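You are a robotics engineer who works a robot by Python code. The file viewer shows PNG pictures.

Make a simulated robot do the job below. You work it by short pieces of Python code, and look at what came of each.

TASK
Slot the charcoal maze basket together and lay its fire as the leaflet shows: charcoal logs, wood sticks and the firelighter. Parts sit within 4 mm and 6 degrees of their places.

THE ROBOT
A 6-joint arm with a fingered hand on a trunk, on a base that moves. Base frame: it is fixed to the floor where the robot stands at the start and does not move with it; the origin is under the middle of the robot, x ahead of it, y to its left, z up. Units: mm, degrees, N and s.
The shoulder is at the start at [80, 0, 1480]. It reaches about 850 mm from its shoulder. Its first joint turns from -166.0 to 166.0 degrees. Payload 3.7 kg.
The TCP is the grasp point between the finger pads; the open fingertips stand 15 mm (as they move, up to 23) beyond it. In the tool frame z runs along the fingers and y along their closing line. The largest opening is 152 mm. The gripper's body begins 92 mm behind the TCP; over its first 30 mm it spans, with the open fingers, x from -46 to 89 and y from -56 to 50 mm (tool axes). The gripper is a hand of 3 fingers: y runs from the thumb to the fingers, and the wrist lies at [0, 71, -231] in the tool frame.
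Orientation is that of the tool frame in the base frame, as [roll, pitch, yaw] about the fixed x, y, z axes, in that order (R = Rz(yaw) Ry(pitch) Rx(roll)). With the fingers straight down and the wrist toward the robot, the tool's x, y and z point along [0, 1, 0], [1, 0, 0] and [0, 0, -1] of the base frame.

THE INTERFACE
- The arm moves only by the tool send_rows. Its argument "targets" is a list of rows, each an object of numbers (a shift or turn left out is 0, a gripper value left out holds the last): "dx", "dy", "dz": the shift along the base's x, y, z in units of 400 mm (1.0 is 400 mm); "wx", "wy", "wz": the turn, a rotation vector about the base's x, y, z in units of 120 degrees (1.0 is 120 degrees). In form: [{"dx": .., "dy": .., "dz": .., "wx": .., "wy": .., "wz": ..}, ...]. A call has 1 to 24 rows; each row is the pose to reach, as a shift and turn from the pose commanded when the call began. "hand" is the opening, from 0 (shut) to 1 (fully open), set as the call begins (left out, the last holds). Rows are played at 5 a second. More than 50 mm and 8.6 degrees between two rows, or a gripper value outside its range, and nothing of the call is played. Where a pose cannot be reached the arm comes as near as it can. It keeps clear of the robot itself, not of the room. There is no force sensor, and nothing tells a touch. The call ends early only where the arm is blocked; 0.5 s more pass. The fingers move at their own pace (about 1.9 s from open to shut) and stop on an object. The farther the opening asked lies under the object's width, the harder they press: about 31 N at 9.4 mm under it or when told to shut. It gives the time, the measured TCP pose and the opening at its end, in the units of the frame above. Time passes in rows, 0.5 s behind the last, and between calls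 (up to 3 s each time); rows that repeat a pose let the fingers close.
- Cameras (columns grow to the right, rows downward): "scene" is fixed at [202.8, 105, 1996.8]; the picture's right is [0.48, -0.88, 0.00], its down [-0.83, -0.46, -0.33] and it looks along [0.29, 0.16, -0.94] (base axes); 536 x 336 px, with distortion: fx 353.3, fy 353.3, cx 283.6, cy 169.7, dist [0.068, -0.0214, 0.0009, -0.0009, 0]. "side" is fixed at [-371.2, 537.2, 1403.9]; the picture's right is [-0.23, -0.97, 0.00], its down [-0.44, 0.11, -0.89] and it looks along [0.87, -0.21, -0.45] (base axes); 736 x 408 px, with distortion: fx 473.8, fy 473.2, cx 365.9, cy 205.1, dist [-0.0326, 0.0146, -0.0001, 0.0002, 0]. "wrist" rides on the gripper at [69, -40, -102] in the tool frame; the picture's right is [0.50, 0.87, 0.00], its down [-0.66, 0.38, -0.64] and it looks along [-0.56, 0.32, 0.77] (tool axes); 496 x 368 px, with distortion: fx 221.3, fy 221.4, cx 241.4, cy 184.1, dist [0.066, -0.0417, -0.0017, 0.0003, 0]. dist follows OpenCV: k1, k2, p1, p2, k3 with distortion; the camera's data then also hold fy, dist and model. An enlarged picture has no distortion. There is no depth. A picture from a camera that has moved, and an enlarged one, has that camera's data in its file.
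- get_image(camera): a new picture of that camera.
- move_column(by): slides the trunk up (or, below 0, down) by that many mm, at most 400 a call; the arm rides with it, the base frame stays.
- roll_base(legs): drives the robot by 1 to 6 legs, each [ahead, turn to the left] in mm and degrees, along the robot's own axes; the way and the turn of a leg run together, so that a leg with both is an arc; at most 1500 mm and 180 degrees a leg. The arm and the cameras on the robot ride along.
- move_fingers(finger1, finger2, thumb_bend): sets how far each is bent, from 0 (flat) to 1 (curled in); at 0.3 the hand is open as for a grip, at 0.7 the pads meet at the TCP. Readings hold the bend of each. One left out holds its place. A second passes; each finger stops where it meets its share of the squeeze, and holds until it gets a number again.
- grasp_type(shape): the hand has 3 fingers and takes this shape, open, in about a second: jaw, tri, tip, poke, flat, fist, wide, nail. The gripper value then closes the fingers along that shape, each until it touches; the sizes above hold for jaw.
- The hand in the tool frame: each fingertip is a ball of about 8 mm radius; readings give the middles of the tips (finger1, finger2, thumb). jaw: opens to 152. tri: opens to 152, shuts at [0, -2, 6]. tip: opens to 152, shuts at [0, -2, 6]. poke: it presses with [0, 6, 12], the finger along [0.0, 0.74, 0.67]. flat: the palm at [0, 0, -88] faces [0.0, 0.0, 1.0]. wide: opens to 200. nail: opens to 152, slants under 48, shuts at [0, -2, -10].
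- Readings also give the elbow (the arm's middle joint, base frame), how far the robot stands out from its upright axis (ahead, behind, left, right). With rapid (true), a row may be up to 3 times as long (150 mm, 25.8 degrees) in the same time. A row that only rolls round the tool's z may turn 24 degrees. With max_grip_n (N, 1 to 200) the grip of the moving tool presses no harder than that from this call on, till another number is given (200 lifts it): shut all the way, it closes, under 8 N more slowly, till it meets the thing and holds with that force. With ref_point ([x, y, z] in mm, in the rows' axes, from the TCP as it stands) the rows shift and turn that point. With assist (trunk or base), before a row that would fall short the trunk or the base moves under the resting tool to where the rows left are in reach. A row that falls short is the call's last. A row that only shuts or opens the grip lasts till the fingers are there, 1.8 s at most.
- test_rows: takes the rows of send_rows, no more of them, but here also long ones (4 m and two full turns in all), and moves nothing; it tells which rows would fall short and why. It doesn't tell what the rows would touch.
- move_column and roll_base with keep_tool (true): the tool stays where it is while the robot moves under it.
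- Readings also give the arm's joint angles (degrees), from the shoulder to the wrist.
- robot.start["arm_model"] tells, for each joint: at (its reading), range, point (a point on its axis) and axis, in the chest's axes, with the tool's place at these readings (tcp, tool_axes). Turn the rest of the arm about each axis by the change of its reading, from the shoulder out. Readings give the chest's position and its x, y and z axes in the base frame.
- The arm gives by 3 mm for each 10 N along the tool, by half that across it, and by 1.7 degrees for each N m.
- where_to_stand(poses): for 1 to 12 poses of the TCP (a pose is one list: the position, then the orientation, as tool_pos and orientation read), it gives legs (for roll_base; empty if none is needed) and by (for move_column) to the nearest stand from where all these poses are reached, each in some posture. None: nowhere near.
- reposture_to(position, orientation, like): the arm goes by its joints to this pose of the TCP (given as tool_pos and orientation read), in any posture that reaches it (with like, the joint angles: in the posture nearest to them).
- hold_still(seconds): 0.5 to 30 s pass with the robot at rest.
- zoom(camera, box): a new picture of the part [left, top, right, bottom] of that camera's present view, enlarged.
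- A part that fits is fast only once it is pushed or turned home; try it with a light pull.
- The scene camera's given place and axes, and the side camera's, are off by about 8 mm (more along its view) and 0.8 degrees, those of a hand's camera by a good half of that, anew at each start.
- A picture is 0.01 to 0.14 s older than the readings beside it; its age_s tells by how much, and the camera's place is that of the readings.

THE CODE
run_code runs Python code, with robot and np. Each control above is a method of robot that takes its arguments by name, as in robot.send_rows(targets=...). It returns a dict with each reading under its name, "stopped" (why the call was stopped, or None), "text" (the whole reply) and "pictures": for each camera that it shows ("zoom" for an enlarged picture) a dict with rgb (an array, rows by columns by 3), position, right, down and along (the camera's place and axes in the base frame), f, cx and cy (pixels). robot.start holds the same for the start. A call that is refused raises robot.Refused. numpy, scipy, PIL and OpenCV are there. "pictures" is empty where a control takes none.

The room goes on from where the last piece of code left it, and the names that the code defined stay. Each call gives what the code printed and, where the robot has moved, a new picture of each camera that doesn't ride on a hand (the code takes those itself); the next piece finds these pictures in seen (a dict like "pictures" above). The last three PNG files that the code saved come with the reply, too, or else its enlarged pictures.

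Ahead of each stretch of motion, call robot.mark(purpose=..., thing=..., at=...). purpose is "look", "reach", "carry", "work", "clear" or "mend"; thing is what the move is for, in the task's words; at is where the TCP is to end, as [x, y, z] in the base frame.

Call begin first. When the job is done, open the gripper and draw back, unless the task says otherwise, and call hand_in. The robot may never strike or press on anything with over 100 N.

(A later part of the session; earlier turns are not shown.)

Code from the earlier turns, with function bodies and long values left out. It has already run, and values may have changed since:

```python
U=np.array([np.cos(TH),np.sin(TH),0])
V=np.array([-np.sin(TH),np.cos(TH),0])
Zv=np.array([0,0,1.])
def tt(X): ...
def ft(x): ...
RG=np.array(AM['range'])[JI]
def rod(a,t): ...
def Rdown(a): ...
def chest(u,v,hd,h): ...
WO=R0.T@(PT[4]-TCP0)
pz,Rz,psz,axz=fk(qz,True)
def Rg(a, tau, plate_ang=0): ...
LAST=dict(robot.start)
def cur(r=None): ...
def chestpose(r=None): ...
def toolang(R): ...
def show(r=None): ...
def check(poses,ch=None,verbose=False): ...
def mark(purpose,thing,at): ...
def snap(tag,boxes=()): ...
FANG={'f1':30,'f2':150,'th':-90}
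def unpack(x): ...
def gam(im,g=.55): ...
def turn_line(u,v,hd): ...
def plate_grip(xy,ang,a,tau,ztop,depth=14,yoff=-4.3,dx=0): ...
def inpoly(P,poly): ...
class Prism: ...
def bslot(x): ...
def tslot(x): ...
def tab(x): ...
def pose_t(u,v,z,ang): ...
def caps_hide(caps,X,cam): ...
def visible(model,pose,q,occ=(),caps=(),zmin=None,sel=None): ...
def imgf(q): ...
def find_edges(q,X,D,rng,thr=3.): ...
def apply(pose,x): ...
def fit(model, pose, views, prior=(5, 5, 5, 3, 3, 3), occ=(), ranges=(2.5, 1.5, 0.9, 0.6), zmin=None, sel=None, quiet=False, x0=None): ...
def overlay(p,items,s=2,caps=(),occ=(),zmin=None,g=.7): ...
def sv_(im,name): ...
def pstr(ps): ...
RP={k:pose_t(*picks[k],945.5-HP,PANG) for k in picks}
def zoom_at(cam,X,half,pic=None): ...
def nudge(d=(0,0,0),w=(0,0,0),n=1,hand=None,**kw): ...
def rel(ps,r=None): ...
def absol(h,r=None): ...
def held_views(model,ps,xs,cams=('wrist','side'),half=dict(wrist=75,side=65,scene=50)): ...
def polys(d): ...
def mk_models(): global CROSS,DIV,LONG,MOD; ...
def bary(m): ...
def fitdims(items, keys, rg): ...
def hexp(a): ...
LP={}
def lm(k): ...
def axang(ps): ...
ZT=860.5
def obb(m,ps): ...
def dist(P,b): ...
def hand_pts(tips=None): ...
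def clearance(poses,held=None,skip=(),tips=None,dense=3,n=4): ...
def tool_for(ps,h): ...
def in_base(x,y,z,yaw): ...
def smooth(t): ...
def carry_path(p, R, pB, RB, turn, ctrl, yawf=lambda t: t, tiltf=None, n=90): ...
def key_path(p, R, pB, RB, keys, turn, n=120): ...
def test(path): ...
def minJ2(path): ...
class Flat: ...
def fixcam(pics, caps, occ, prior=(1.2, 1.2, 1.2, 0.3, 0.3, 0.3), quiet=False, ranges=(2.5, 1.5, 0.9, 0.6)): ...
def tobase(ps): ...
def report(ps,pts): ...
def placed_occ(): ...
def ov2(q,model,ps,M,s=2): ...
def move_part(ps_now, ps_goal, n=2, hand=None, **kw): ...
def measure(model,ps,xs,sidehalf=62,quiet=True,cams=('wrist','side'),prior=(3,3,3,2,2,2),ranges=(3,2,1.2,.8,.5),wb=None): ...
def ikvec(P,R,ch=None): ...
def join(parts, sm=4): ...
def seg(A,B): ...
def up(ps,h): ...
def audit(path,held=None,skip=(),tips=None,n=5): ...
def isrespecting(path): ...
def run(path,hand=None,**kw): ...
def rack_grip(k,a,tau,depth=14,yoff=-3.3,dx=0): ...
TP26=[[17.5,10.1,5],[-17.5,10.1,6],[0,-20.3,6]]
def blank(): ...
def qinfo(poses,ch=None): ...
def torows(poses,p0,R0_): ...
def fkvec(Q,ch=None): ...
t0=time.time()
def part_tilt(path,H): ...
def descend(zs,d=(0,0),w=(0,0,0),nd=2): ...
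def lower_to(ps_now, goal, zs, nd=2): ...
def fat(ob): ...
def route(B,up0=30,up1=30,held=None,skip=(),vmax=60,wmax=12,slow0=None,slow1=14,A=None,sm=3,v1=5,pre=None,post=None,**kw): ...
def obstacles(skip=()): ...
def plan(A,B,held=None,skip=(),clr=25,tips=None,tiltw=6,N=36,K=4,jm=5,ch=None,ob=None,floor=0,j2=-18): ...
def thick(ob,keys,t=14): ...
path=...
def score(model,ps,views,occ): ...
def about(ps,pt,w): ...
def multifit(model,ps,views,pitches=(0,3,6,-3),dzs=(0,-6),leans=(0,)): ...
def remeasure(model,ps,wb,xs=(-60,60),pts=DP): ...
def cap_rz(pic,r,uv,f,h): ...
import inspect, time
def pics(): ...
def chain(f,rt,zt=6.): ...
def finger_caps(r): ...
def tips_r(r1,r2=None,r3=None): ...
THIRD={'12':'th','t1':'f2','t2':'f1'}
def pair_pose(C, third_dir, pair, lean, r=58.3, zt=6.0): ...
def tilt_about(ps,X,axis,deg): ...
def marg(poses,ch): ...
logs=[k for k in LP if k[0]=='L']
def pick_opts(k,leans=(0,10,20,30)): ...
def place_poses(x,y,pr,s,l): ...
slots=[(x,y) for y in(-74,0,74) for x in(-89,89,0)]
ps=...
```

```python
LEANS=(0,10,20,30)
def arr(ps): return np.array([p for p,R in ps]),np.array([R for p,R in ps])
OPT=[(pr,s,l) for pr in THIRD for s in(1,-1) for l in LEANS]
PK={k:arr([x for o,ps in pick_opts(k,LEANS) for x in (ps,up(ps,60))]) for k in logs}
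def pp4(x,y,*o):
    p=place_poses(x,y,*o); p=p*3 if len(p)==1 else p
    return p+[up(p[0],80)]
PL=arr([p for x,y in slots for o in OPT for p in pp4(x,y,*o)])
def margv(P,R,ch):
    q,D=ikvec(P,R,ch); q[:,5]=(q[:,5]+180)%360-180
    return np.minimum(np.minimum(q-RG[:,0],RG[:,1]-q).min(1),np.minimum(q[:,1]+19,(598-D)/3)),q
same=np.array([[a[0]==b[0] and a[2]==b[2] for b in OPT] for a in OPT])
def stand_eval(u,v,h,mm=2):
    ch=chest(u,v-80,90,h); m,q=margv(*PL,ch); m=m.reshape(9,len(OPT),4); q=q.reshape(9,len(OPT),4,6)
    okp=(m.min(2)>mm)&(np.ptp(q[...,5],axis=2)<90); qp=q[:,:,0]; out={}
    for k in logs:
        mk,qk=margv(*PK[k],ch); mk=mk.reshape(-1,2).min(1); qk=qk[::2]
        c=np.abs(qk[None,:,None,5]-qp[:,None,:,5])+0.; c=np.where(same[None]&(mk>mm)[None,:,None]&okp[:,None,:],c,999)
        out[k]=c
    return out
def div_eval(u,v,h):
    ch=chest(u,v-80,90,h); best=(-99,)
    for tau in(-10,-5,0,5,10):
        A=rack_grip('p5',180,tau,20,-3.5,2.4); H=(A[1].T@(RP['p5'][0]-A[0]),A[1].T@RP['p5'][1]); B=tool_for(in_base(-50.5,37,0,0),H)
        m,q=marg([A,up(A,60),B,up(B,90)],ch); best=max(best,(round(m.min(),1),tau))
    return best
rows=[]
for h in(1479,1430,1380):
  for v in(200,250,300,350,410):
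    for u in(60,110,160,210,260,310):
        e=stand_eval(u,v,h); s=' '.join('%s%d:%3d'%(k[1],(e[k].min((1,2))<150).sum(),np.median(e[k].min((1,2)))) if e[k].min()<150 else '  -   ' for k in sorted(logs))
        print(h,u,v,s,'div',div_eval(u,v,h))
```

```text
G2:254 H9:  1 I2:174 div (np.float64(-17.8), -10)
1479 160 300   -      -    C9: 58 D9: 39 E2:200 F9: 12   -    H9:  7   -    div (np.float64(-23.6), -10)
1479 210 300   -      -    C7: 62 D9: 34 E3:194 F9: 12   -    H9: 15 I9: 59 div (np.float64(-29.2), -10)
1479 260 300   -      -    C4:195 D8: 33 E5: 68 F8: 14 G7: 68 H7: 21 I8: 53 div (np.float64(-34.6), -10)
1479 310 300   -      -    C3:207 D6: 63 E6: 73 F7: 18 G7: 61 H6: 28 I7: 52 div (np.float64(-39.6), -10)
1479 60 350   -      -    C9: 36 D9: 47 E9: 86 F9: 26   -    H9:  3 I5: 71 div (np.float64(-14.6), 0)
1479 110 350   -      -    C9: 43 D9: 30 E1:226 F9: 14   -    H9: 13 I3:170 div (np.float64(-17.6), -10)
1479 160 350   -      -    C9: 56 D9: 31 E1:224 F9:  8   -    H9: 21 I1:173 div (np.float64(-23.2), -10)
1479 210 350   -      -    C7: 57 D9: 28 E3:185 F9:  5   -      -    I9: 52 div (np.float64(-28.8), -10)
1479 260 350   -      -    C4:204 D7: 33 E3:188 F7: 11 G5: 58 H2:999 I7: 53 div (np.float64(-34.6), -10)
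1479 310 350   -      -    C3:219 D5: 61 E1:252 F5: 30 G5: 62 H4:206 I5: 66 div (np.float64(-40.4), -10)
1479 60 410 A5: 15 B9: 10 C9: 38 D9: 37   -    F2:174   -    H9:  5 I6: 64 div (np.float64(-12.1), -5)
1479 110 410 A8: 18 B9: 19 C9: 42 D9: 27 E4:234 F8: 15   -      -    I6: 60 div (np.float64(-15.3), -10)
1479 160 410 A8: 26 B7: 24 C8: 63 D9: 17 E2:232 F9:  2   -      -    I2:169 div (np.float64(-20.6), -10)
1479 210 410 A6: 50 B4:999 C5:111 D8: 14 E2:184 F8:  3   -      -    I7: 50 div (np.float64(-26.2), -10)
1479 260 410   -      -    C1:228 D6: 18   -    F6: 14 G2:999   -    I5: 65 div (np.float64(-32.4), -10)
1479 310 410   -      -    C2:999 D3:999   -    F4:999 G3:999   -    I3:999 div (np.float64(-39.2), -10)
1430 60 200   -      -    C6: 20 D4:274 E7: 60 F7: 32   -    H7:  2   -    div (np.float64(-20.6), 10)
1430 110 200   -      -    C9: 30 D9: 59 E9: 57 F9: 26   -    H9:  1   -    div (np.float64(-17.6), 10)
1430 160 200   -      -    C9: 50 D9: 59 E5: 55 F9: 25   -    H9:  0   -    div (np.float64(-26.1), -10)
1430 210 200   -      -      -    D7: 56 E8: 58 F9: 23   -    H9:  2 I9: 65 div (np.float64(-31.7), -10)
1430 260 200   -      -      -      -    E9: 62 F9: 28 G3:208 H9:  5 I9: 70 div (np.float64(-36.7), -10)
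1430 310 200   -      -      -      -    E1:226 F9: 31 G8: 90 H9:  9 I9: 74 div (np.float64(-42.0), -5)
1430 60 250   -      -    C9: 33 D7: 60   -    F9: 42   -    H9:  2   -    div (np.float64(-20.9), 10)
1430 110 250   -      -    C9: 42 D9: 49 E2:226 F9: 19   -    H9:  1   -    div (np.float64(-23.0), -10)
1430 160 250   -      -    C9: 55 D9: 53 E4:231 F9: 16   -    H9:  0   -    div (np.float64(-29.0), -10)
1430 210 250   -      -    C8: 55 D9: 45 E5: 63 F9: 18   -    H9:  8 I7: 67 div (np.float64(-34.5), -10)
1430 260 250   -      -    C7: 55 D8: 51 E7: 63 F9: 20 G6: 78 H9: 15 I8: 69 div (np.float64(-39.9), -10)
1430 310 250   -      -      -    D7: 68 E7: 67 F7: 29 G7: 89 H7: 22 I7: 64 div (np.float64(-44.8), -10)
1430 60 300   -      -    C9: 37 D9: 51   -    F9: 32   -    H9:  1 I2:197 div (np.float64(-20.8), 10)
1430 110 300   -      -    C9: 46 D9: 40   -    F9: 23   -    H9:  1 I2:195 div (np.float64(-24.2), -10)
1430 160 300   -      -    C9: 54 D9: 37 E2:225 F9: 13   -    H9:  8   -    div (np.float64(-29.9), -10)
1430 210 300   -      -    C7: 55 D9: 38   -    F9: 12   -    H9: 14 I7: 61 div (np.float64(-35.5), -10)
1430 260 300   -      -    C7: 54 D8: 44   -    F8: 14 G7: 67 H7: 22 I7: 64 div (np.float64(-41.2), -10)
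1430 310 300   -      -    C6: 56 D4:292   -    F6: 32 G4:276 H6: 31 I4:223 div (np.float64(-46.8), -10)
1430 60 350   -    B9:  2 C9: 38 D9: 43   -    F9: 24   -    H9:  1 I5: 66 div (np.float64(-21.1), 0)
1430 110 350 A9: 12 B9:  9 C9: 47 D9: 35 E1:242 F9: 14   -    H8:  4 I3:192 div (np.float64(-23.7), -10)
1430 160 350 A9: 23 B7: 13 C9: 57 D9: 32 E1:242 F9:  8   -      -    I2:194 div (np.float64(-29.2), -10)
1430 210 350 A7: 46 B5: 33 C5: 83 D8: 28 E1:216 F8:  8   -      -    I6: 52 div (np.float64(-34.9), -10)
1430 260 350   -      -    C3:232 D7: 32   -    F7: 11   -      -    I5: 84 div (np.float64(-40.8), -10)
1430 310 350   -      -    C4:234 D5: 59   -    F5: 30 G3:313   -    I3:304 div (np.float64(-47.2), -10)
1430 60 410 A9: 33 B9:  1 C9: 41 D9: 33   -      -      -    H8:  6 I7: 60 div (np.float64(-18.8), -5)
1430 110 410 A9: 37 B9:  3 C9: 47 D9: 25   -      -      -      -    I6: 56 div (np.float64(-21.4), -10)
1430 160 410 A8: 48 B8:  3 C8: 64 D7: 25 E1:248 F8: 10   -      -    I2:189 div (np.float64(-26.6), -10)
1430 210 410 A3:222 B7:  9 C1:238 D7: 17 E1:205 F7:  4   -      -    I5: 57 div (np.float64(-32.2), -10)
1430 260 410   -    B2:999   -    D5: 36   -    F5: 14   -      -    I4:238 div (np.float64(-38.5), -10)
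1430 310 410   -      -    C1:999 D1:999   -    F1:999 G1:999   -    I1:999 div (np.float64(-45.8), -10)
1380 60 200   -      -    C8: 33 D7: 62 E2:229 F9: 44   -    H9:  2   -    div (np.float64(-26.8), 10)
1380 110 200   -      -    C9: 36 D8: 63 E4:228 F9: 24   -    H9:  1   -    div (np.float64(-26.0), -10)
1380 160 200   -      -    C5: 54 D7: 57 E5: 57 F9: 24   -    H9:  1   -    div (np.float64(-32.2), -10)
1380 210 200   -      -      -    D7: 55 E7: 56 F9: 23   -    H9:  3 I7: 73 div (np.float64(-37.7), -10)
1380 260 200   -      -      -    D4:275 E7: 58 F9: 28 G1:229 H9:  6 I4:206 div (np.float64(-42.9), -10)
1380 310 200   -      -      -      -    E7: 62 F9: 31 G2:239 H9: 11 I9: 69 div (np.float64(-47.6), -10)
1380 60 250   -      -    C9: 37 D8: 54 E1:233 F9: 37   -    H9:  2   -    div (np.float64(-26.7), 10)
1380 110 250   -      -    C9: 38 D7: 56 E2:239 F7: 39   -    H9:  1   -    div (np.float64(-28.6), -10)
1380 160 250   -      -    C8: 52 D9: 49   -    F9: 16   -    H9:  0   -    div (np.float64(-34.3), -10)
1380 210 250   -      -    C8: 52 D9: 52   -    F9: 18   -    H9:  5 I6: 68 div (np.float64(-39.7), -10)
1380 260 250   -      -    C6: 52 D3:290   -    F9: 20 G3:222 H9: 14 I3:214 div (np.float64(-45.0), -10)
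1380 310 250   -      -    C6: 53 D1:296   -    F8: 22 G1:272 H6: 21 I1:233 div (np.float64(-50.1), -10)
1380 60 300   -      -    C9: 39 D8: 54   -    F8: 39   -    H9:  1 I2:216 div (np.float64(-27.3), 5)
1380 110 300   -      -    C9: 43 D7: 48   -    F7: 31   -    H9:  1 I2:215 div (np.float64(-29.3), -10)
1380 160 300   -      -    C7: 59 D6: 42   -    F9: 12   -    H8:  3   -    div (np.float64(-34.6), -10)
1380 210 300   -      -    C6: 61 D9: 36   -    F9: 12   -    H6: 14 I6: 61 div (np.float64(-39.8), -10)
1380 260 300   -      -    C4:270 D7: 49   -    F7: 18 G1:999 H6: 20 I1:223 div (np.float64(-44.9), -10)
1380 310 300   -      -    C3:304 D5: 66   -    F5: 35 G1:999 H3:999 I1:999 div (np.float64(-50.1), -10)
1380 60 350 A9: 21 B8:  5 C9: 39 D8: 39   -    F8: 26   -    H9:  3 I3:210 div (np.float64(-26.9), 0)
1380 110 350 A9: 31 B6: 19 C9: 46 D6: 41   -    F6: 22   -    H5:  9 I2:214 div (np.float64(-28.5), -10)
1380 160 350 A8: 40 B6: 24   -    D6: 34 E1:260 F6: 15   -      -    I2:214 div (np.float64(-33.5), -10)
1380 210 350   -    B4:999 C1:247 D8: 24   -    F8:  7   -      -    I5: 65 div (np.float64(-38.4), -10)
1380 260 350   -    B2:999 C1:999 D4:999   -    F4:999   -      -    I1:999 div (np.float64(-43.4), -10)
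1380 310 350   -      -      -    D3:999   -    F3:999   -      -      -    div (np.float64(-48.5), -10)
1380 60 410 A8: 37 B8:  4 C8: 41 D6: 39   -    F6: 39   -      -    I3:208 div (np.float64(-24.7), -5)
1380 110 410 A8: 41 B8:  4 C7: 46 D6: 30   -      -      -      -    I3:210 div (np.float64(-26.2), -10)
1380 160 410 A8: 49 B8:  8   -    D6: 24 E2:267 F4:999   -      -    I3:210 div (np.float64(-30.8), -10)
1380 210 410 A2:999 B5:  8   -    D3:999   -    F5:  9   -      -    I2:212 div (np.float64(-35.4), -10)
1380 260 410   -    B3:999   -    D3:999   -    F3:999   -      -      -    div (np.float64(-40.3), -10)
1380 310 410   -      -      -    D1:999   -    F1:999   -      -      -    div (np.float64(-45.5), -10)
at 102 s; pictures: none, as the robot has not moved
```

```python
def side_pose(C,thumb_dir,lean,r=24.,zt=6.):
    # three-finger grip across a bar; C is the bar's axis point at tip height; lean raises the thumb
    a=thumb_dir-90; d=np.cos(np.radians(thumb_dir))*U+np.sin(np.radians(thumb_dir))*V
    R=rod(np.cross(d,Zv),np.radians(lean))@Rdown(a); return C-R@np.array([0,-r/4,zt]),R
sticks=['S1','S2','S3','S4']
def stick_eval(u,v,h,mm=2,top=1):
    ch=chest(u,v-80,90,h); out={}
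    def ok(ps,hh): 
        m,q=marg([ps,up(ps,hh)],ch); return (m.min()>mm and abs(q[0,5]-q[1,5])<90),q[0,5]
    T={}
    for nm,y in(('f',-74),('r',74)):
        T[nm]=[((pr,l),s,)+ok(pair_pose(in_base(0,y,52,0)[0],s*90,pr,l,67),50) for pr in THIRD for s in(1,-1) for l in(20,30)]
    for nm,sg in(('R',1),('L',-1)):
        T[nm]=[(('side',l),td)+ok(side_pose(in_base(94.6*sg,37*sg,53,0)[0],td,l),50) for td in(0,180) for l in((10,) if (td==0)==(sg>0) else (0,-10))]
    for k in sticks:
        c=tt(LP[k][0]);an=axang(LP[k]);C=ft([c[0],c[1],ZT+12])
        Pk=[((pr,l),s)+ok(pair_pose(C,an+s*90,pr,l,67),60) for pr in THIRD for s in(1,-1) for l in(20,30) if not(k=='S3' and s==1)]+[(('side',l),s)+ok(side_pose(C,an+s*90,l),60) for s in(1,-1) for l in(-10,0,10)]
        for nm in T:
            o=sorted([(round(abs(a[3]-b[3])),a[0],a[1],b[1]) for a in Pk for b in T[nm] if a[2] and b[2] and a[0]==b[0]]); out[k,nm]=o[:top]
    return out
for h in(1479,1420):
  for v in(200,250,300,410):
    for u in(160,210,260,310,360):
        e=stick_eval(u,v,h); print(h,u,v,' | '.join(k+' '+' '.join(nm+('%3d'%e[k,nm][0][0] if e[k,nm] else '  -') for nm in 'frRL') for k in sticks))
```

```text
1479 160 200 S1 f 34 r 14 R  - L272 | S2 f  - r  - R  - L  - | S3 f  - r  - R  - L  - | S4 f  - r  - R  - L  -
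1479 210 200 S1 f 32 r 14 R  - L280 | S2 f  - r  - R  - L  - | S3 f  - r  - R  - L  - | S4 f240 r222 R  - L  -
1479 260 200 S1 f 35 r 19 R  - L  - | S2 f  - r  - R  - L  - | S3 f  - r  - R252 L  - | S4 f181 r194 R  8 L 10
1479 310 200 S1 f 39 r 29 R  - L  - | S2 f  - r  - R  - L  - | S3 f  - r  - R264 L  - | S4 f216 r206 R  4 L 18
1479 360 200 S1 f201 r192 R  - L  - | S2 f  - r  - R  - L  - | S3 f  - r  - R  - L  - | S4 f227 r218 R  1 L  -
1479 160 250 S1 f  - r 17 R  - L  - | S2 f  - r  - R  - L  - | S3 f  - r  - R  - L  - | S4 f  - r  - R  - L  -
1479 210 250 S1 f  - r 24 R  - L  - | S2 f  - r  - R  - L  - | S3 f  - r  - R251 L  - | S4 f177 r187 R 10 L  -
1479 260 250 S1 f 48 r 35 R  - L  - | S2 f  - r  - R  - L  - | S3 f  - r  - R260 L258 | S4 f184 r199 R  4 L 17
1479 310 250 S1 f207 r197 R  - L  - | S2 f  - r  - R  - L  - | S3 f  - r  - R268 L258 | S4 f238 r207 R  1 L 26
1479 360 250 S1 f208 r202 R  - L  - | S2 f  - r  - R  - L  - | S3 f  - r  - R  - L  - | S4 f233 r215 R  1 L  -
1479 160 300 S1 f  - r  - R  - L  - | S2 f  - r  - R  - L  - | S3 f  - r  - R250 L258 | S4 f  - r  - R  - L  -
1479 210 300 S1 f  - r 34 R  - L  - | S2 f  - r  - R  - L  - | S3 f  - r  - R257 L259 | S4 f181 r193 R  6 L 13
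1479 260 300 S1 f  - r  - R  - L  - | S2 f  - r  - R  - L  - | S3 f  - r 28 R263 L272 | S4 f185 r 77 R  1 L 22
1479 310 300 S1 f  - r207 R  - L  - | S2 f  - r  - R  - L  - | S3 f  - r 24 R268 L  - | S4 f237 r 63 R  2 L  -
1479 360 300 S1 f  - r208 R  - L  - | S2 f  - r  - R  - L  - | S3 f  - r 22 R275 L  - | S4 f231 r217 R  4 L  -
1479 160 410 S1 f  - r  - R  - L  - | S2 f107 r 75 R  - L  - | S3 f305 r  - R262 L  - | S4 f112 r188 R  7 L  -
1479 210 410 S1 f  - r  - R  - L  - | S2 f115 r 75 R  - L  - | S3 f225 r192 R263 L  - | S4 f102 r 87 R  0 L  -
1479 260 410 S1 f  - r  - R  - L  - | S2 f  - r210 R 20 L  - | S3 f  - r 24 R264 L  - | S4 f  - r 67 R  6 L  -
1479 310 410 S1 f  - r  - R  - L  - | S2 f  - r210 R 16 L  - | S3 f  - r 21 R264 L  - | S4 f  - r 54 R 12 L  -
1479 360 410 S1 f  - r  - R  - L  - | S2 f  - r205 R  - L  - | S3 f  - r 17 R  - L  - | S4 f  - r210 R  - L  -
1420 160 200 S1 f 32 r 14 R  - L281 | S2 f  - r  - R  - L  - | S3 f  - r  - R  - L  - | S4 f  - r  - R  - L  -
1420 210 200 S1 f  - r 20 R  - L  - | S2 f  - r  - R  - L  - | S3 f  - r  - R266 L  - | S4 f208 r217 R  7 L  4
1420 260 200 S1 f  - r  - R  - L  - | S2 f  - r  - R  - L  - | S3 f  - r  - R274 L  - | S4 f213 r227 R  4 L  -
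1420 310 200 S1 f  - r199 R  - L  - | S2 f  - r  - R  - L  - | S3 f  - r  - R281 L  - | S4 f241 r236 R  2 L  -
1420 360 200 S1 f  - r206 R  - L  - | S2 f  - r  - R  - L  - | S3 f  - r  - R  - L  - | S4 f  - r243 R  1 L  -
1420 160 250 S1 f  - r 21 R  - L  - | S2 f  - r  - R  - L  - | S3 f  - r  - R265 L271 | S4 f204 r211 R 10 L  -
1420 210 250 S1 f  - r  - R  - L  - | S2 f  - r  - R  - L  - | S3 f  - r  - R272 L272 | S4 f212 r223 R  5 L  9
1420 260 250 S1 f  - r  - R  - L  - | S2 f  - r  - R  - L  - | S3 f  - r  - R278 L  - | S4 f214 r230 R  2 L  -
1420 310 250 S1 f  - r  - R  - L  - | S2 f  - r  - R  - L  - | S3 f 36 r 26 R283 L  - | S4 f251 r236 R  0 L  -
1420 360 250 S1 f  - r  - R  - L  - | S2 f  - r  - R  - L  - | S3 f  - r  - R  - L  - | S4 f  - r234 R  1 L  -
1420 160 300 S1 f  - r  - R  - L  - | S2 f  - r  - R  - L  - | S3 f  - r  - R271 L275 | S4 f210 r219 R  7 L  3
1420 210 300 S1 f  - r  - R  - L  - | S2 f258 r270 R  - L  - | S3 f  - r 26 R275 L273 | S4 f215 r227 R  2 L 11
1420 260 300 S1 f  - r  - R  - L  - | S2 f230 r246 R 29 L  - | S3 f210 r 24 R279 L  - | S4 f215 r231 R  1 L  -
1420 310 300 S1 f  - r  - R  - L  - | S2 f  - r228 R  - L  - | S3 f  - r 22 R283 L  - | S4 f  - r233 R  3 L  -
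1420 360 300 S1 f  - r  - R  - L  - | S2 f  - r  - R  - L  - | S3 f  - r190 R  - L  - | S4 f  - r231 R  4 L  -
1420 160 410 S1 f  - r  - R  - L  - | S2 f 90 r 65 R  - L  - | S3 f311 r  - R278 L299 | S4 f 95 r 91 R  2 L  1
1420 210 410 S1 f  - r  - R  - L  - | S2 f 95 r 66 R  - L  - | S3 f310 r  - R279 L  - | S4 f 92 r 82 R  2 L  -
1420 260 410 S1 f  - r  - R  - L  - | S2 f  - r 66 R 18 L  - | S3 f  - r  - R280 L  - | S4 f  - r236 R  6 L  -
1420 310 410 S1 f  - r  - R  - L  - | S2 f  - r224 R 16 L  - | S3 f  - r 21 R281 L  - | S4 f  - r233 R 12 L  -
1420 360 410 S1 f  - r  - R  - L  - | S2 f  - r  - R  - L  - | S3 f  - r  - R  - L  - | S4 f  - r  - R  - L  -
at 102 s; pictures: none, as the robot has not moved
```

```python
def place_poses(x,y,pr,s,l):
    C=in_base(x,y,32 if x else 49,0)[0]
    if x==0: return [pair_pose(C,s*90,pr,l)]
    sg=np.sign(x); C0=C-sg*30*U; A=pair_pose(C0,s*90,pr,l); X=C0-sg*54*U; B=tilt_about(A,X,np.cross(sg*U,Zv),27)
    return [A,B,(B[0]+sg*33*U,B[1])]
LEANS=(0,10,15,20,25,30)
OPT=[(pr,s,l) for pr in THIRD for s in(1,-1) for l in LEANS]
PK={k:arr([x for o,ps in pick_opts(k,LEANS) for x in (ps,up(ps,60))]) for k in logs}
def pp4(x,y,*o):
    p=place_poses(x,y,*o); p=p*3 if len(p)==1 else p
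    return p+[up(p[0],75 if x else 58)]
PL=arr([p for x,y in slots for o in OPT for p in pp4(x,y,*o)])
same=np.array([[a[0]==b[0] and a[2]==b[2] for b in OPT] for a in OPT])
def table(u,v,h,ks,mm=2):
    e=stand_eval(u,v,h,mm); print('stand',u,v,h)
    for k in ks:
        row=[]
        for i,sl in enumerate(slots):
            c=e[k][i]; ok=np.argwhere(c<130)
            if len(ok)==0: row.append('%d,%d: -'%sl);continue
            d={}
            for a,b in ok: d.setdefault((OPT[a][0],OPT[b][1],OPT[a][1]),[]).append((OPT[a][2],int(c[a,b])))
            row.append('%d,%d: '%sl+'/'.join('%s%s%s l%d-%d c%d'%(kk[0],'+-'[kk[1]<0],'+-'[kk[2]<0],x[0][0],x[-1][0],x[-1][1]) for kk,x in d.items()))
        print(k,'  '.join(row))
table(206,412,1473,['LA','LB','LC','LD','LF','LI'])
table(250,260,1473,['LC','LD','LE','LF','LG','LH','LI'])
```

```text
stand 206 412 1473
LA -89,-74: -  89,-74: 12++ l25-25 c73  0,-74: -  -89,0: 12++ l25-30 c56  89,0: 12++ l25-30 c55  0,0: 12++ l25-30 c51  -89,74: 12++ l25-30 c49  89,74: 12++ l25-30 c50  0,74: 12++ l25-30 c45
LB -89,-74: -  89,-74: -  0,-74: t1++ l15-30 c52  -89,0: -  89,0: -  0,0: t1++ l15-30 c31  -89,74: t1++ l15-25 c2  89,74: t1++ l15-25 c18  0,74: t1++ l15-30 c13
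LC -89,-74: -  89,-74: -  0,-74: t1++ l25-30 c106/t2-+ l20-30 c121  -89,0: -  89,0: -  0,0: t1++ l25-30 c84  -89,74: t1++ l25-25 c50  89,74: t1++ l25-25 c67  0,74: t1++ l25-30 c66
LD -89,-74: -  89,-74: 12++ l0-25 c7  0,-74: 12++ l0-0 c8/t1++ l0-30 c0/t2-- l0-30 c7  -89,0: 12++ l0-30 c12/t1++ l0-0 c25  89,0: 12++ l0-30 c13/t1++ l0-10 c15  0,0: 12++ l0-30 c17/t1++ l0-30 c21/t2-- l0-0 c23  -89,74: 12++ l0-30 c19/t1++ l0-25 c49  89,74: 12++ l0-30 c18/t1++ l0-25 c32  0,74: 12++ l0-30 c23/t1++ l0-30 c39
LF -89,-74: -  89,-74: 12++ l0-25 c1  0,-74: 12++ l0-0 c9/t1++ l0-10 c26  -89,0: 12++ l0-30 c3/t1++ l0-0 c1  89,0: 12++ l0-30 c4/t1++ l0-10 c15  0,0: 12++ l0-30 c8/t1++ l0-10 c11  -89,74: 12++ l0-30 c10/t1++ l0-10 c8  89,74: 12++ l0-30 c9/t1++ l0-10 c4  0,74: 12++ l0-30 c14/t1++ l0-10 c0
LI -89,-74: -  89,-74: -  0,-74: t1++ l10-10 c35/t2-- l0-25 c37  -89,0: -  89,0: t1++ l10-10 c46  0,0: t1++ l10-10 c50/t2-- l0-0 c50  -89,74: t1++ l10-10 c70  89,74: t1++ l10-10 c57  0,74: t1++ l10-10 c61
stand 250 260 1473
LC -89,-74: -  89,-74: -  0,-74: -  -89,0: -  89,0: -  0,0: -  -89,74: -  89,74: -  0,74: -
LD -89,-74: t1++ l10-15 c52  89,-74: t1++ l0-20 c37  0,-74: t1++ l0-30 c51  -89,0: t1++ l10-30 c75  89,0: t1++ l0-30 c56  0,0: t1++ l0-30 c63  -89,74: t1++ l10-30 c81  89,74: t1++ l0-30 c65  0,74: t1++ l0-30 c70
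LE -89,-74: -  89,-74: -  0,-74: -  -89,0: t2-- l0-15 c57  89,0: t2-- l0-15 c73  0,0: t2-- l0-15 c67  -89,74: t2-- l0-15 c52  89,74: t2-- l0-15 c65  0,74: t2-- l0-15 c61
LF -89,-74: 12++ l0-0 c25/t1++ l10-15 c28  89,-74: 12++ l0-10 c12/t1++ l0-20 c11  0,-74: 12++ l0-30 c13/t1++ l0-30 c20  -89,0: 12++ l0-25 c23/t1++ l10-30 c45  89,0: 12++ l0-30 c14/t1++ l0-30 c25  0,0: 12++ l0-30 c20/t1++ l0-30 c32  -89,74: 12++ l0-30 c29/t1++ l10-30 c50  89,74: 12++ l0-30 c18/t1++ l0-30 c34  0,74: 12++ l0-30 c27/t1++ l0-30 c40
LG -89,-74: t1+- l10-15 c82  89,-74: t1+- l0-15 c63  0,-74: t1+- l0-15 c69  -89,0: t1+- l10-15 c87  89,0: t1+- l0-15 c72  0,0: t1+- l0-15 c77  -89,74: t1+- l10-15 c92  89,74: t1+- l0-15 c80  0,74: t1+- l0-15 c83
LH -89,-74: 12++ l0-0 c19/t1++ l15-15 c16  89,-74: 12++ l0-10 c30/t1++ l15-20 c38  0,-74: 12++ l0-10 c23/t1++ l15-30 c38  -89,0: 12++ l0-10 c8/t1++ l15-30 c14/t2-- l0-30 c9  89,0: 12++ l0-10 c22/t1++ l15-30 c34/t2-- l0-20 c25  0,0: 12++ l0-10 c13/t1++ l15-30 c27/t2-- l0-30 c18  -89,74: 12++ l0-10 c0/t1++ l15-30 c9/t2-- l0-30 c4  89,74: 12++ l0-10 c16/t1++ l15-30 c24/t2-- l0-30 c13  0,74: 12++ l0-10 c6/t1++ l15-30 c19/t2-- l0-30 c11
LI -89,-74: 12++ l0-0 c58/t1++ l10-15 c74  89,-74: 12++ l0-10 c43/t1++ l0-20 c58  0,-74: 12++ l0-15 c48/t1++ l0-30 c68  -89,0: 12++ l0-15 c62/t1++ l10-30 c92  89,0: 12++ l0-15 c50/t1++ l0-30 c72  0,0: 12++ l0-15 c58/t1++ l0-30 c80  -89,74: 12++ l0-15 c72/t1++ l10-30 c98  89,74: 12++ l0-15 c55/t1++ l0-30 c82  0,74: 12++ l0-15 c66/t1++ l0-30 c87
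at 102 s; pictures: none, as the robot has not moved
```

```python
for tau in(-12,-8,-4,0,4,8,12):
    A=rack_grip('p5',0,tau,24,-3.5,2.4); H=(A[1].T@(RP['p5'][0]-A[0]),A[1].T@RP['p5'][1]); B=tool_for(in_base(-50.5,37,0,0),H)
    print(tau,np.round(np.degrees(tt(A[1][:,2])[:2])),qinfo([A,up(A,60)]),'|',qinfo([B,up(B,110)]))
G5=rack_grip('p5',0,0,24,-3.5,2.4)
ob=thick(fat(obstacles()),['p5','back','front','left','right','dfront'])
t0=time.time(); path=route(G5,up0=55,up1=60,vmax=75,wmax=17,slow0=22,slow1=16,tips=TP26,ob=ob,clr=30,N=44,K=5); print(time.time()-t0)
audit(path,tips=TP26)
for p,R in path: print(np.round(tt(p)),round(toolang(R)),round(np.degrees(np.arccos(-R[2,2]))),ikvec(p[None],R[None])[0][0].round())
```

```text
-12 [-12.   0.] m 18.2 J2  16.4 J6  -96.8 J7  -85.8 D 507 | m -1.5 J2  -4.2 J6 -116.5 J7  119.0 D 417
-8 [-8.  0.] m 15.9 J2  19.4 J6  -99.1 J7  -87.8 D 518 | m  0.4 J2  -6.8 J6 -114.6 J7  117.4 D 404
-4 [-4.  0.] m 13.9 J2  22.5 J6 -101.1 J7  -89.5 D 530 | m  2.7 J2  -9.4 J6 -112.3 J7  115.7 D 393
0 [0. 0.] m 12.3 J2  25.8 J6 -102.7 J7  -90.8 D 543 | m  5.5 J2 -12.0 J6 -109.5 J7  114.0 D 383
4 [ 4. -0.] m 11.1 J2  29.2 J6 -103.9 J7  -91.6 D 557 | m  8.7 J2 -14.7 J6 -106.3 J7  112.4 D 375
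8 [ 8. -0.] m 10.2 J2  32.4 J6 -104.8 J7  -91.9 D 571 | m  6.8 J2 -17.3 J6 -102.4 J7  110.8 D 368
12 [12. -0.] m  9.9 J2  35.9 J6 -105.1 J7  -91.4 D 587 | m  5.0 J2 -20.0 J6  -98.0 J7  109.4 D 363
Traceback (most recent call last):
  File "code95", line 6, in <module>
    t0=time.time(); path=route(G5,up0=55,up1=60,vmax=75,wmax=17,slow0=22,slow1=16,tips=TP26,ob=ob,clr=30,N=44,K=5); print(time.time()-t0)
                         ~~~~~^^^^^^^^^^^^^^^^^^^^^^^^^^^^^^^^^^^^^^^^^^^^^^^^^^^^^^^^^^^^^^^^^^^^^^^^^^^^^^^^^^^^
  File "code73", line 5, in route
    dense=join(first+[plan(A1,B1,held,skip,**kw),seg(B1,B)],sm)
                      ~~~~^^^^^^^^^^^^^^^^^^^^^^
  File "code75", line 13, in plan
    qa=ikvec(A[0][None],A[1][None],ch)[0][0];qb=ikvec(B[0][None],B[1][None],ch)[0][0]
       ~~~~~^^^^^^^^^^^^^^^^^^^^^^^^^^
  File "code46", line 7, in ikvec
    q2=np.arctan2(r,-w[:,2])-np.arctan2(L2*np.sin(el),L1+L2*np.cos(el))-oa; q3=el+oa+ob
                                                                               ~~~~~^~~
TypeError: unsupported operand type(s) for +: 'float' and 'dict'
at 102 s; pictures: none, as the robot has not moved
```

```python
import linecache,re
OBS=ob
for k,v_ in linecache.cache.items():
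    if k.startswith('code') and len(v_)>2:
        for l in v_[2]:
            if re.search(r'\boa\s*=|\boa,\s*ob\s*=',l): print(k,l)
# globals that helpers depend on (so that I don't overwrite them)
import types
used=set()
def walk(c):
    import dis
    for i in dis.get_instructions(c):
        if i.opname=='LOAD_GLOBAL': used.add(i.argval)
    for k in c.co_consts:
        if isinstance(k,types.CodeType): walk(k)
for n,f in list(globals().items()):
    if isinstance(f,types.FunctionType) and f.__code__.co_filename.startswith('code'): walk(f.__code__)
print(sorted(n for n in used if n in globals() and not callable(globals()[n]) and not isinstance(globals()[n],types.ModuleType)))
```

```text
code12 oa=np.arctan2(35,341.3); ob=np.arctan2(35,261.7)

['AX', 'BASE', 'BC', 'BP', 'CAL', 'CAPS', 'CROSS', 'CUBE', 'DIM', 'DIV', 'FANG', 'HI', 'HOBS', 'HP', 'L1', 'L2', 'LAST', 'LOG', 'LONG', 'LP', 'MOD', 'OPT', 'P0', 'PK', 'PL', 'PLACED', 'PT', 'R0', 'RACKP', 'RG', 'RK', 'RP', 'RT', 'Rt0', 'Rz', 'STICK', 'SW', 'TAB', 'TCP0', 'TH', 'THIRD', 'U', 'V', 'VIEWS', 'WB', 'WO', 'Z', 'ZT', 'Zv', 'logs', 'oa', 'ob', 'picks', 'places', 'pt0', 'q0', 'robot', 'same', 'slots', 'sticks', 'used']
at 102 s; pictures: none, as the robot has not moved
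```

```python
ob=np.arctan2(35,261.7)
print(ikvec(cur()[0][None],cur()[1][None])[0].round(1),LAST['joint angles'])
G5=rack_grip('p5',0,2,24,-3.5,2.4)
t0=time.time(); path=route(G5,up0=55,up1=60,vmax=75,wmax=17,slow0=22,slow1=16,tips=TP26,ob=OBS,clr=30,N=44,K=5); print(time.time()-t0)
audit(path,tips=TP26)
def listpath(path):
    for p,R in path: print(np.round(tt(p)),round(toolang(R)),round(np.degrees(np.arccos(-R[2,2]))),ikvec(p[None],R[None])[0][0].round())
listpath(path)
```

```text
[[ 91.7  -3.5 110.   40.  -95.9  94.8]] [91.9, -3.4, 0.0, 110.2, 40.1, -96.2, 94.8]
2.854710578918457
25 rows; margin/jump [4.9, 18.2] J2min -5.0 max lean 31 | every row is in reach
    [(2.5, 'hand', 'p5', 23), (3.1, 'hand', 'dfront', 0), (14.8, 'hand', 'rack', 24), (28.9, 'hand', 'LD', 12), (29.5, 'hand', 'LB', 12)]
[517. 480. 961.] 0 9 [ 92.  -3. 113.  40. -99.  97.]
[517. 480. 982.] 0 9 [  92.   -2.  117.   41. -102.  100.]
[ 507.  502. 1002.] 5 9 [  88.   -2.  121.   42. -106.  103.]
[ 475.  552. 1009.] 17 10 [  77.   -3.  125.   42. -108.  102.]
[ 425.  609. 1012.] 34 11 [  64.   -5.  126.   43. -109.  100.]
[ 359.  663. 1004.] 55 12 [  48.   -5.  125.   44. -110.   94.]
[290. 704. 989.] 76 14 [  33.   -4.  121.   44. -110.   85.]
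[225. 733. 974.] 99 18 [  19.   -3.  116.   42. -110.   74.]
[173. 759. 962.] 122 22 [   7.    0.  110.   36. -110.   60.]
[133. 789. 952.] 145 27 [  -2.    5.  103.   28. -110.   44.]
[ 98. 819. 946.] 167 31 [  -8.   10.   94.   19. -110.   27.]
[ 65. 842. 941.] -172 31 [ -14.   16.   85.    9. -110.    9.]
[ 35. 851. 938.] -151 29 [ -18.   22.   77.   -1. -110.   -9.]
[  7. 847. 939.] -130 23 [ -23.   27.   69.  -11. -110.  -27.]
[-19. 831. 944.] -109 17 [ -29.   30.   65.  -20. -110.  -45.]
[-47. 802. 954.] -88 10 [ -35.   32.   63.  -28. -110.  -61.]
[-85. 759. 969.] -66 4 [ -45.   31.   67.  -35. -110.  -76.]
[-137.  692.  983.] -45 1 [ -58.   29.   74.  -40. -110.  -88.]
[-184.  614.  991.] -27 1 [ -70.   27.   79.  -42. -108.  -94.]
[-215.  547.  991.] -13 1 [ -80.   27.   79.  -42. -106.  -97.]
[-232.  497.  989.] -4 2 [ -87.   27.   77.  -41. -104.  -99.]
[-237.  479.  972.] -1 2 [ -89.   27.   74.  -41. -101.  -98.]
[-237.  479.  956.] -1 2 [-89.  27.  71. -40. -98. -95.]
[-237.  479.  941.] -1 2 [-89.  27.  67. -40. -96. -93.]
[-237.  479.  928.] -1 2 [-89.  28.  64. -40. -94. -91.]
at 102 s; pictures: scene, side
```

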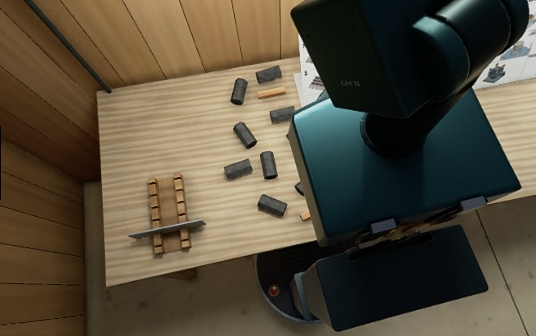

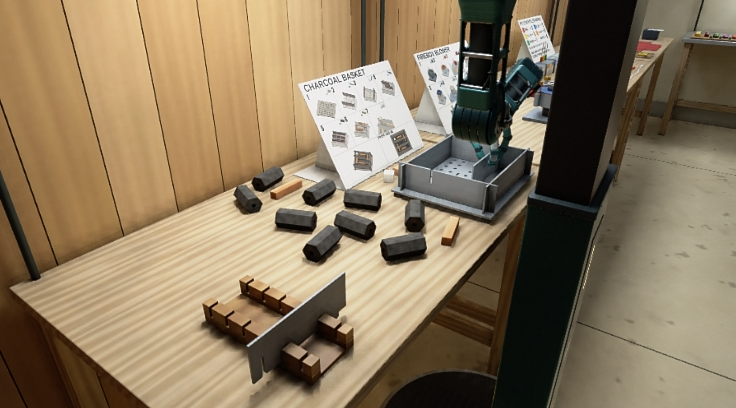

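```python
H5=(G5[1].T@(RP['p5'][0]-G5[0]),G5[1].T@RP['p5'][1]); B5=tool_for(in_base(-50.5,37,86,0),H5)
OB2=thick(fat(obstacles(['p5'])),['back','front','left','right','dfront'])
for tw in(6,25):
    path=route(B5,up0=50,up1=8,A=G5,held=(DIV,H5),vmax=70,wmax=16,slow0=20,slow1=None,tips=TP26,ob=OB2,clr=30,N=48,K=6,tiltw=tw,jm=3)
    print(len(path),part_tilt(path,H5),check(path)); 
listpath(path)
# head-on alternative
for sh in[(210,100),(170,140),(130,190),(130,160)]:
  for h in(1473,1420):
    ch=chest(sh[0],sh[1]-80,90,h)
    for tau in(-8,0,8):
        R_=Rg(60-.83,tau,-.83); A=(ft([-236,483,928]),R_); H=(A[1].T@(RP['p5'][0]-A[0]),A[1].T@RP['p5'][1]); B=tool_for(in_base(-50.5,37,0,0),H)
        print(sh,h,tau,qinfo([A,up(A,60)],ch),'|',qinfo([B,up(B,110)],ch))
```

```text
24 [0, 0, 0, 0, 1, 3, 9, 17, 25, 32, 37, 40, 40, 37, 33, 28, 22, 17, 11, 6, 3, 1, 0, 0] (np.float64(2.9), np.float64(15.9))
24 [0, 0, 0, 1, 1, 1, 1, 4, 6, 8, 8, 7, 4, 2, 1, 1, 0, 0, 0, 0, 0, 0, 0, 0] (np.float64(2.3), np.float64(23.7))
[-237.  479.  945.] -1 2 [-89.  27.  68. -40. -97. -94.]
[-237.  479.  965.] -1 2 [ -89.   27.   72.  -41. -100.  -97.]
[-232.  507.  982.] -7 2 [ -85.   28.   75.  -41. -104.  -97.]
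[-217.  566.  989.] -21 2 [ -77.   30.   73.  -41. -107.  -92.]
[-189.  639.  989.] -38 2 [ -67.   33.   67.  -41. -110.  -85.]
[-157.  699.  978.] -58 3 [ -58.   38.   55.  -38. -112.  -73.]
[-137.  734.  964.] -77 2 [ -51.   42.   45.  -31. -112.  -57.]
[-125.  756.  955.] -96 4 [ -46.   45.   38.  -21. -112.  -40.]
[-116.  773.  953.] -115 7 [ -42.   47.   34.  -12. -112.  -24.]
[-109.  790.  955.] -134 8 [ -38.   48.   32.   -2. -112.   -7.]
[-101.  805.  962.] -153 8 [ -34.   49.   32.    8. -112.    9.]
[-91. 818. 973.] -173 7 [ -31.   49.   34.   18. -112.   27.]
[-80. 829. 987.] 168 5 [ -28.   47.   41.   27. -112.   45.]
[ -63.  833. 1003.] 149 3 [ -24.   43.   52.   36. -112.   65.]
[ -32.  823. 1015.] 130 1 [ -20.   35.   70.   42. -111.   85.]
[  25.  789. 1020.] 110 1 [ -14.   22.   93.   44. -111.  103.]
[  95.  741. 1026.] 93 2 [  -6.    9.  114.   43. -111.  114.]
[ 163.  693. 1037.] 75 2 [   7.   -1.  130.   42. -111.  122.]
[ 229.  653. 1047.] 55 2 [  23.   -8.  139.   42. -112.  126.]
[ 291.  624. 1050.] 36 2 [  40.  -10.  142.   41. -112.  127.]
[ 344.  601. 1045.] 21 2 [  54.  -10.  141.   40. -110.  127.]
[ 385.  580. 1036.] 9 2 [  64.   -9.  138.   39. -107.  127.]
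[ 411.  563. 1028.] 2 2 [  69.   -8.  135.   38. -105.  127.]
[ 418.  557. 1018.] 0 2 [  71.   -9.  133.   37. -103.  125.]
(210, 100) 1473 -8 m  3.1 J2  50.5 J6  -51.6 J7  167.9 D 624 | m 11.4 J2  36.0 J6 -103.6 J7   86.8 D 575
(210, 100) 1473 0 m  6.0 J2  42.3 J6  -52.9 J7  159.5 D 606 | m 10.9 J2  39.5 J6 -104.1 J7   82.0 D 593
(210, 100) 1473 8 m  9.4 J2  36.5 J6  -50.5 J7  154.6 D 592 | m 11.0 J2  43.1 J6 -104.0 J7   72.6 D 613
(210, 100) 1420 -8 m  2.6 J2  48.6 J6  -65.3 J7  168.7 D 600 | m  3.8 J2  35.0 J6 -111.2 J7   93.6 D 549
(210, 100) 1420 0 m  4.1 J2  42.3 J6  -64.3 J7  165.6 D 580 | m  3.9 J2  38.8 J6 -111.1 J7   91.3 D 567
(210, 100) 1420 8 m  5.8 J2  36.6 J6  -61.2 J7  162.0 D 564 | m  4.5 J2  44.2 J6 -110.5 J7   87.2 D 587
(170, 140) 1473 -8 m  1.9 J2  34.7 J6  -67.0 J7  169.7 D 576 | m  6.3 J2  32.8 J6 -108.7 J7   82.8 D 565
(170, 140) 1473 0 m  3.7 J2  29.6 J6  -63.8 J7  166.0 D 558 | m  5.5 J2  37.6 J6 -109.5 J7   79.1 D 585
(170, 140) 1473 8 m  6.4 J2  25.0 J6  -59.1 J7  161.1 D 545 | m  5.5 J2  41.6 J6 -109.5 J7   68.4 D 608
(170, 140) 1420 -8 m  1.6 J2  34.7 J6  -77.4 J7  170.1 D 549 | m -1.2 J2  32.4 J6 -116.2 J7   89.3 D 538
(170, 140) 1420 0 m  2.3 J2  29.5 J6  -74.0 J7  168.0 D 530 | m -1.3 J2  36.6 J6 -116.3 J7   87.7 D 558
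(170, 140) 1420 8 m  3.5 J2  24.9 J6  -69.2 J7  165.2 D 516 | m -0.9 J2  42.1 J6 -115.9 J7   84.3 D 581
(130, 190) 1473 -8 m -0.1 J2  22.1 J6  -75.7 J7  172.1 D 524 | m  0.6 J2  29.8 J6 -114.4 J7   77.7 D 554
(130, 190) 1473 0 m  1.2 J2  17.3 J6  -70.8 J7  169.2 D 507 | m -0.4 J2  35.6 J6 -115.4 J7   75.0 D 576
(130, 190) 1473 8 m  3.4 J2  13.0 J6  -64.8 J7  165.0 D 496 | m -0.7 J2  40.0 J6 -115.7 J7   68.4 D 602
(130, 190) 1420 -8 m -0.2 J2  22.8 J6  -86.0 J7  172.1 D 495 | m -6.8 J2  29.8 J6 -121.8 J7   84.1 D 526
(130, 190) 1420 0 m  0.0 J2  18.2 J6  -81.2 J7  170.7 D 476 | m -7.1 J2  34.4 J6 -122.1 J7   83.2 D 550
(130, 190) 1420 8 m  0.9 J2  13.9 J6  -75.3 J7  168.2 D 463 | m -6.9 J2  40.1 J6 -121.9 J7   80.6 D 575
(130, 160) 1473 -8 m  3.0 J2  25.8 J6  -73.6 J7  168.5 D 540 | m  4.6 J2  35.1 J6 -110.4 J7   77.3 D 572
(130, 160) 1473 0 m  4.6 J2  21.0 J6  -69.2 J7  165.2 D 523 | m  3.9 J2  39.9 J6 -111.1 J7   72.8 D 594
(130, 160) 1473 8 m  7.1 J2  16.8 J6  -63.9 J7  160.5 D 512 | m  4.1 J2  44.8 J6 -110.9 J7   65.7 D 619
(130, 160) 1420 -8 m  2.6 J2  26.1 J6  -83.7 J7  169.0 D 511 | m -2.8 J2  34.3 J6 -117.8 J7   84.1 D 546
(130, 160) 1420 0 m  3.0 J2  21.6 J6  -79.5 J7  167.2 D 493 | m -3.0 J2  39.3 J6 -118.0 J7   82.2 D 568
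(130, 160) 1420 8 m  4.2 J2  17.4 J6  -74.1 J7  164.4 D 480 | m -2.5 J2  46.1 J6 -117.5 J7   77.7 D 593
at 102 s; pictures: none, as the robot has not moved
```

```python
ps=RP['p5']; caps=finger_caps(LAST)
vs=[(zoom_at(c,ps[0]+ps[1]@np.array([x,0,35.]),h_),caps,.2) for c,h_ in(('side',62),('scene',45)) for x in(-70,70)]
got=fit(DIV,ps,vs,prior=(2,2,.2,1,.2,1),zmin=899)
print(tt(ps[0]).round(2),tt(got[0]).round(2))
sv_(np.hstack([overlay(vs[0][0],[(DIV,ps)],s=1,zmin=899),overlay(vs[1][0],[(DIV,ps)],s=1,zmin=899)]),'a.png')
G5=rack_grip('p5',0,2,24,-4.2,2.4)
path=route(G5,up0=52,up1=52,vmax=80,wmax=18,slow0=26,slow1=18,tips=TP26,ob=OBS,clr=32,N=44,K=5,tiltw=8,jm=4)
audit(path,tips=TP26); listpath(path)
```

```text
fit d [-0.04  0.37 -0.06  0.42  0.14  0.07] sd [0.09 0.15 0.08 0.13 0.06 0.03] n/mad [(135, 0.1), (195, 0.12), (217, 0.06), (207, 0.07)]
[-238.72  482.74  876.63] [-238.76  483.11  876.56]
24 rows; margin/jump [3.8, 19.4] J2min -4.7 max lean 29 | every row is in reach
    [(3.1, 'hand', 'dfront', 0), (3.2, 'hand', 'p5', 22), (14.8, 'hand', 'rack', 23), (31.4, 'hand', 'LB', 12), (32.9, 'hand', 'LC', 9)]
[517. 480. 962.] 0 9 [ 92.  -3. 114.  40. -99.  97.]
[516. 481. 989.] 0 9 [  92.   -2.  118.   41. -104.  101.]
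[ 493.  521. 1001.] 9 9 [  84.   -3.  122.   42. -107.  102.]
[ 451.  574. 1007.] 23 9 [  72.   -4.  125.   43. -109.  102.]
[ 389.  632. 1008.] 42 9 [  56.   -5.  126.   44. -111.  101.]
[311. 684. 999.] 63 9 [  38.   -4.  123.   45. -111.   97.]
[235. 720. 985.] 85 11 [  22.   -2.  117.   45. -111.   89.]
[177. 749. 969.] 108 15 [   9.    2.  110.   41. -111.   75.]
[139. 781. 956.] 130 21 [   0.    6.  102.   34. -111.   58.]
[110. 813. 948.] 153 26 [  -6.   11.   95.   25. -111.   40.]
[ 84. 838. 943.] 175 29 [ -11.   15.   87.   15. -111.   20.]
[ 59. 852. 941.] -164 29 [ -15.   20.   80.    4. -111.    1.]
[ 36. 855. 942.] -143 26 [ -19.   24.   74.   -6. -111.  -18.]
[ 15. 846. 945.] -121 20 [ -23.   28.   69.  -16. -111.  -37.]
[ -5. 827. 952.] -100 13 [ -29.   30.   67.  -25. -111.  -55.]
[-33. 797. 965.] -79 5 [ -36.   31.   67.  -34. -111.  -72.]
[-80. 744. 978.] -58 2 [ -47.   29.   72.  -40. -111.  -86.]
[-140.  667.  985.] -38 2 [ -61.   27.   78.  -41. -110.  -93.]
[-187.  594.  985.] -23 2 [ -73.   26.   79.  -41. -107.  -96.]
[-217.  531.  983.] -11 2 [ -82.   26.   78.  -41. -105.  -97.]
[-234.  487.  980.] -2 2 [ -88.   27.   76.  -41. -103.  -98.]
[-237.  478.  960.] -1 2 [-89.  27.  71. -41. -99. -96.]
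[-237.  478.  942.] -1 2 [-89.  27.  67. -40. -96. -93.]
[-237.  478.  928.] -1 2 [-89.  28.  64. -40. -94. -91.]
at 102 s; pictures: scene, side, a.png
```

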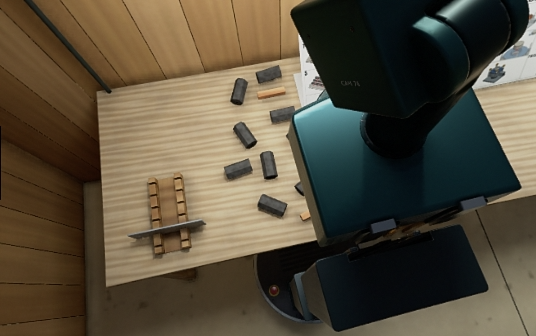

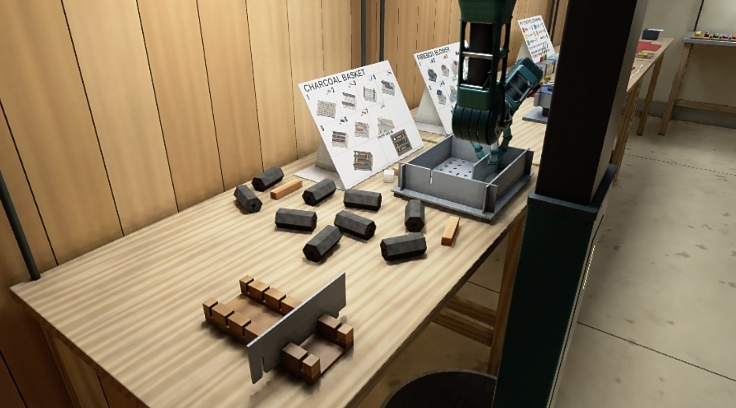

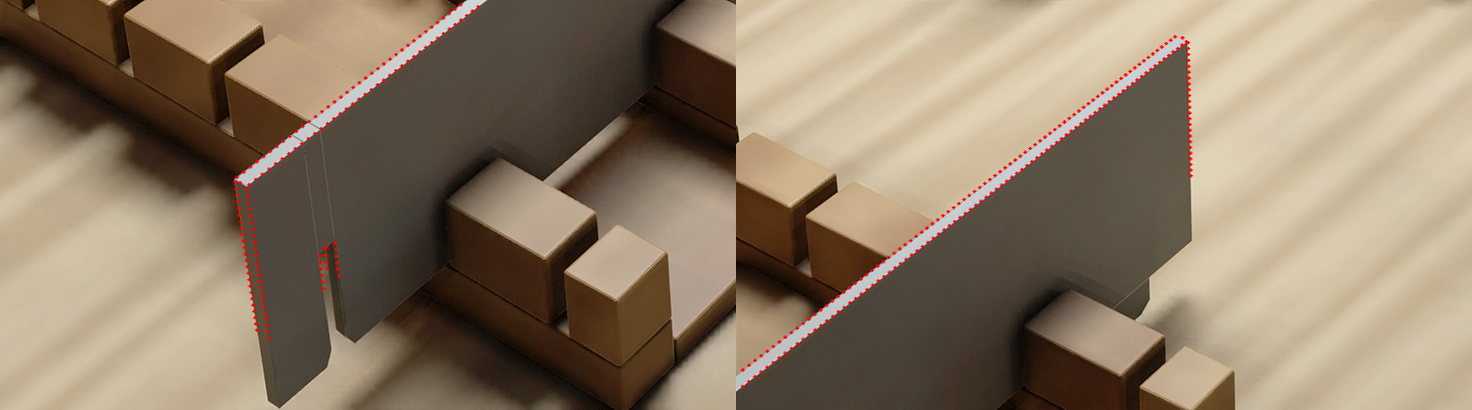

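```python
path=route(up(G5,44),up0=52,up1=8,vmax=74,wmax=17,slow0=24,slow1=None,tips=TP26,ob=OBS,clr=32,N=44,K=5,tiltw=8,jm=4.5)
ok=audit(path,tips=TP26)
if ok and len(path)<=24:
    mark('reach','rear divider',G5[0])
    run(path,hand=28/152); show()
    v=snap('p5hover',[[170,100,340,226]]); 
    sv_(overlay(v['full'],[(DIV,RP['p5'])],caps=finger_caps(LAST),zmin=899),'a.png')
    print('err',tt(cur()[0]-up(G5,44)[0]).round(1))
```

```text
24 rows; margin/jump [4.4, 16.7] J2min -2.9 max lean 31 | every row is in reach
    [(3.1, 'hand', 'dfront', 0), (13.2, 'hand', 'p5', 23), (30.5, 'hand', 'left', 6), (31.1, 'hand', 'LB', 13), (31.3, 'hand', 'LD', 12)]
t 106.8 tcp [-239.   478.4  972.9] a -0.95 lean [2.0, 0.17] w 28.8 q [-89.3, 27.6, 0.0, 73.7, -41.2, -101.2, -97.4] base [207.6 332.1  91.5] h 1473.0
   tips [[19.7, 10.7, 6.5], [-19.3, 10.5, 6.0], [0.2, -22.5, 6.2]] bend [0.63, 0.63, 0.62]
err [-2.4  0.3  0.8]
at 107 s; pictures: scene, side, a.png
```

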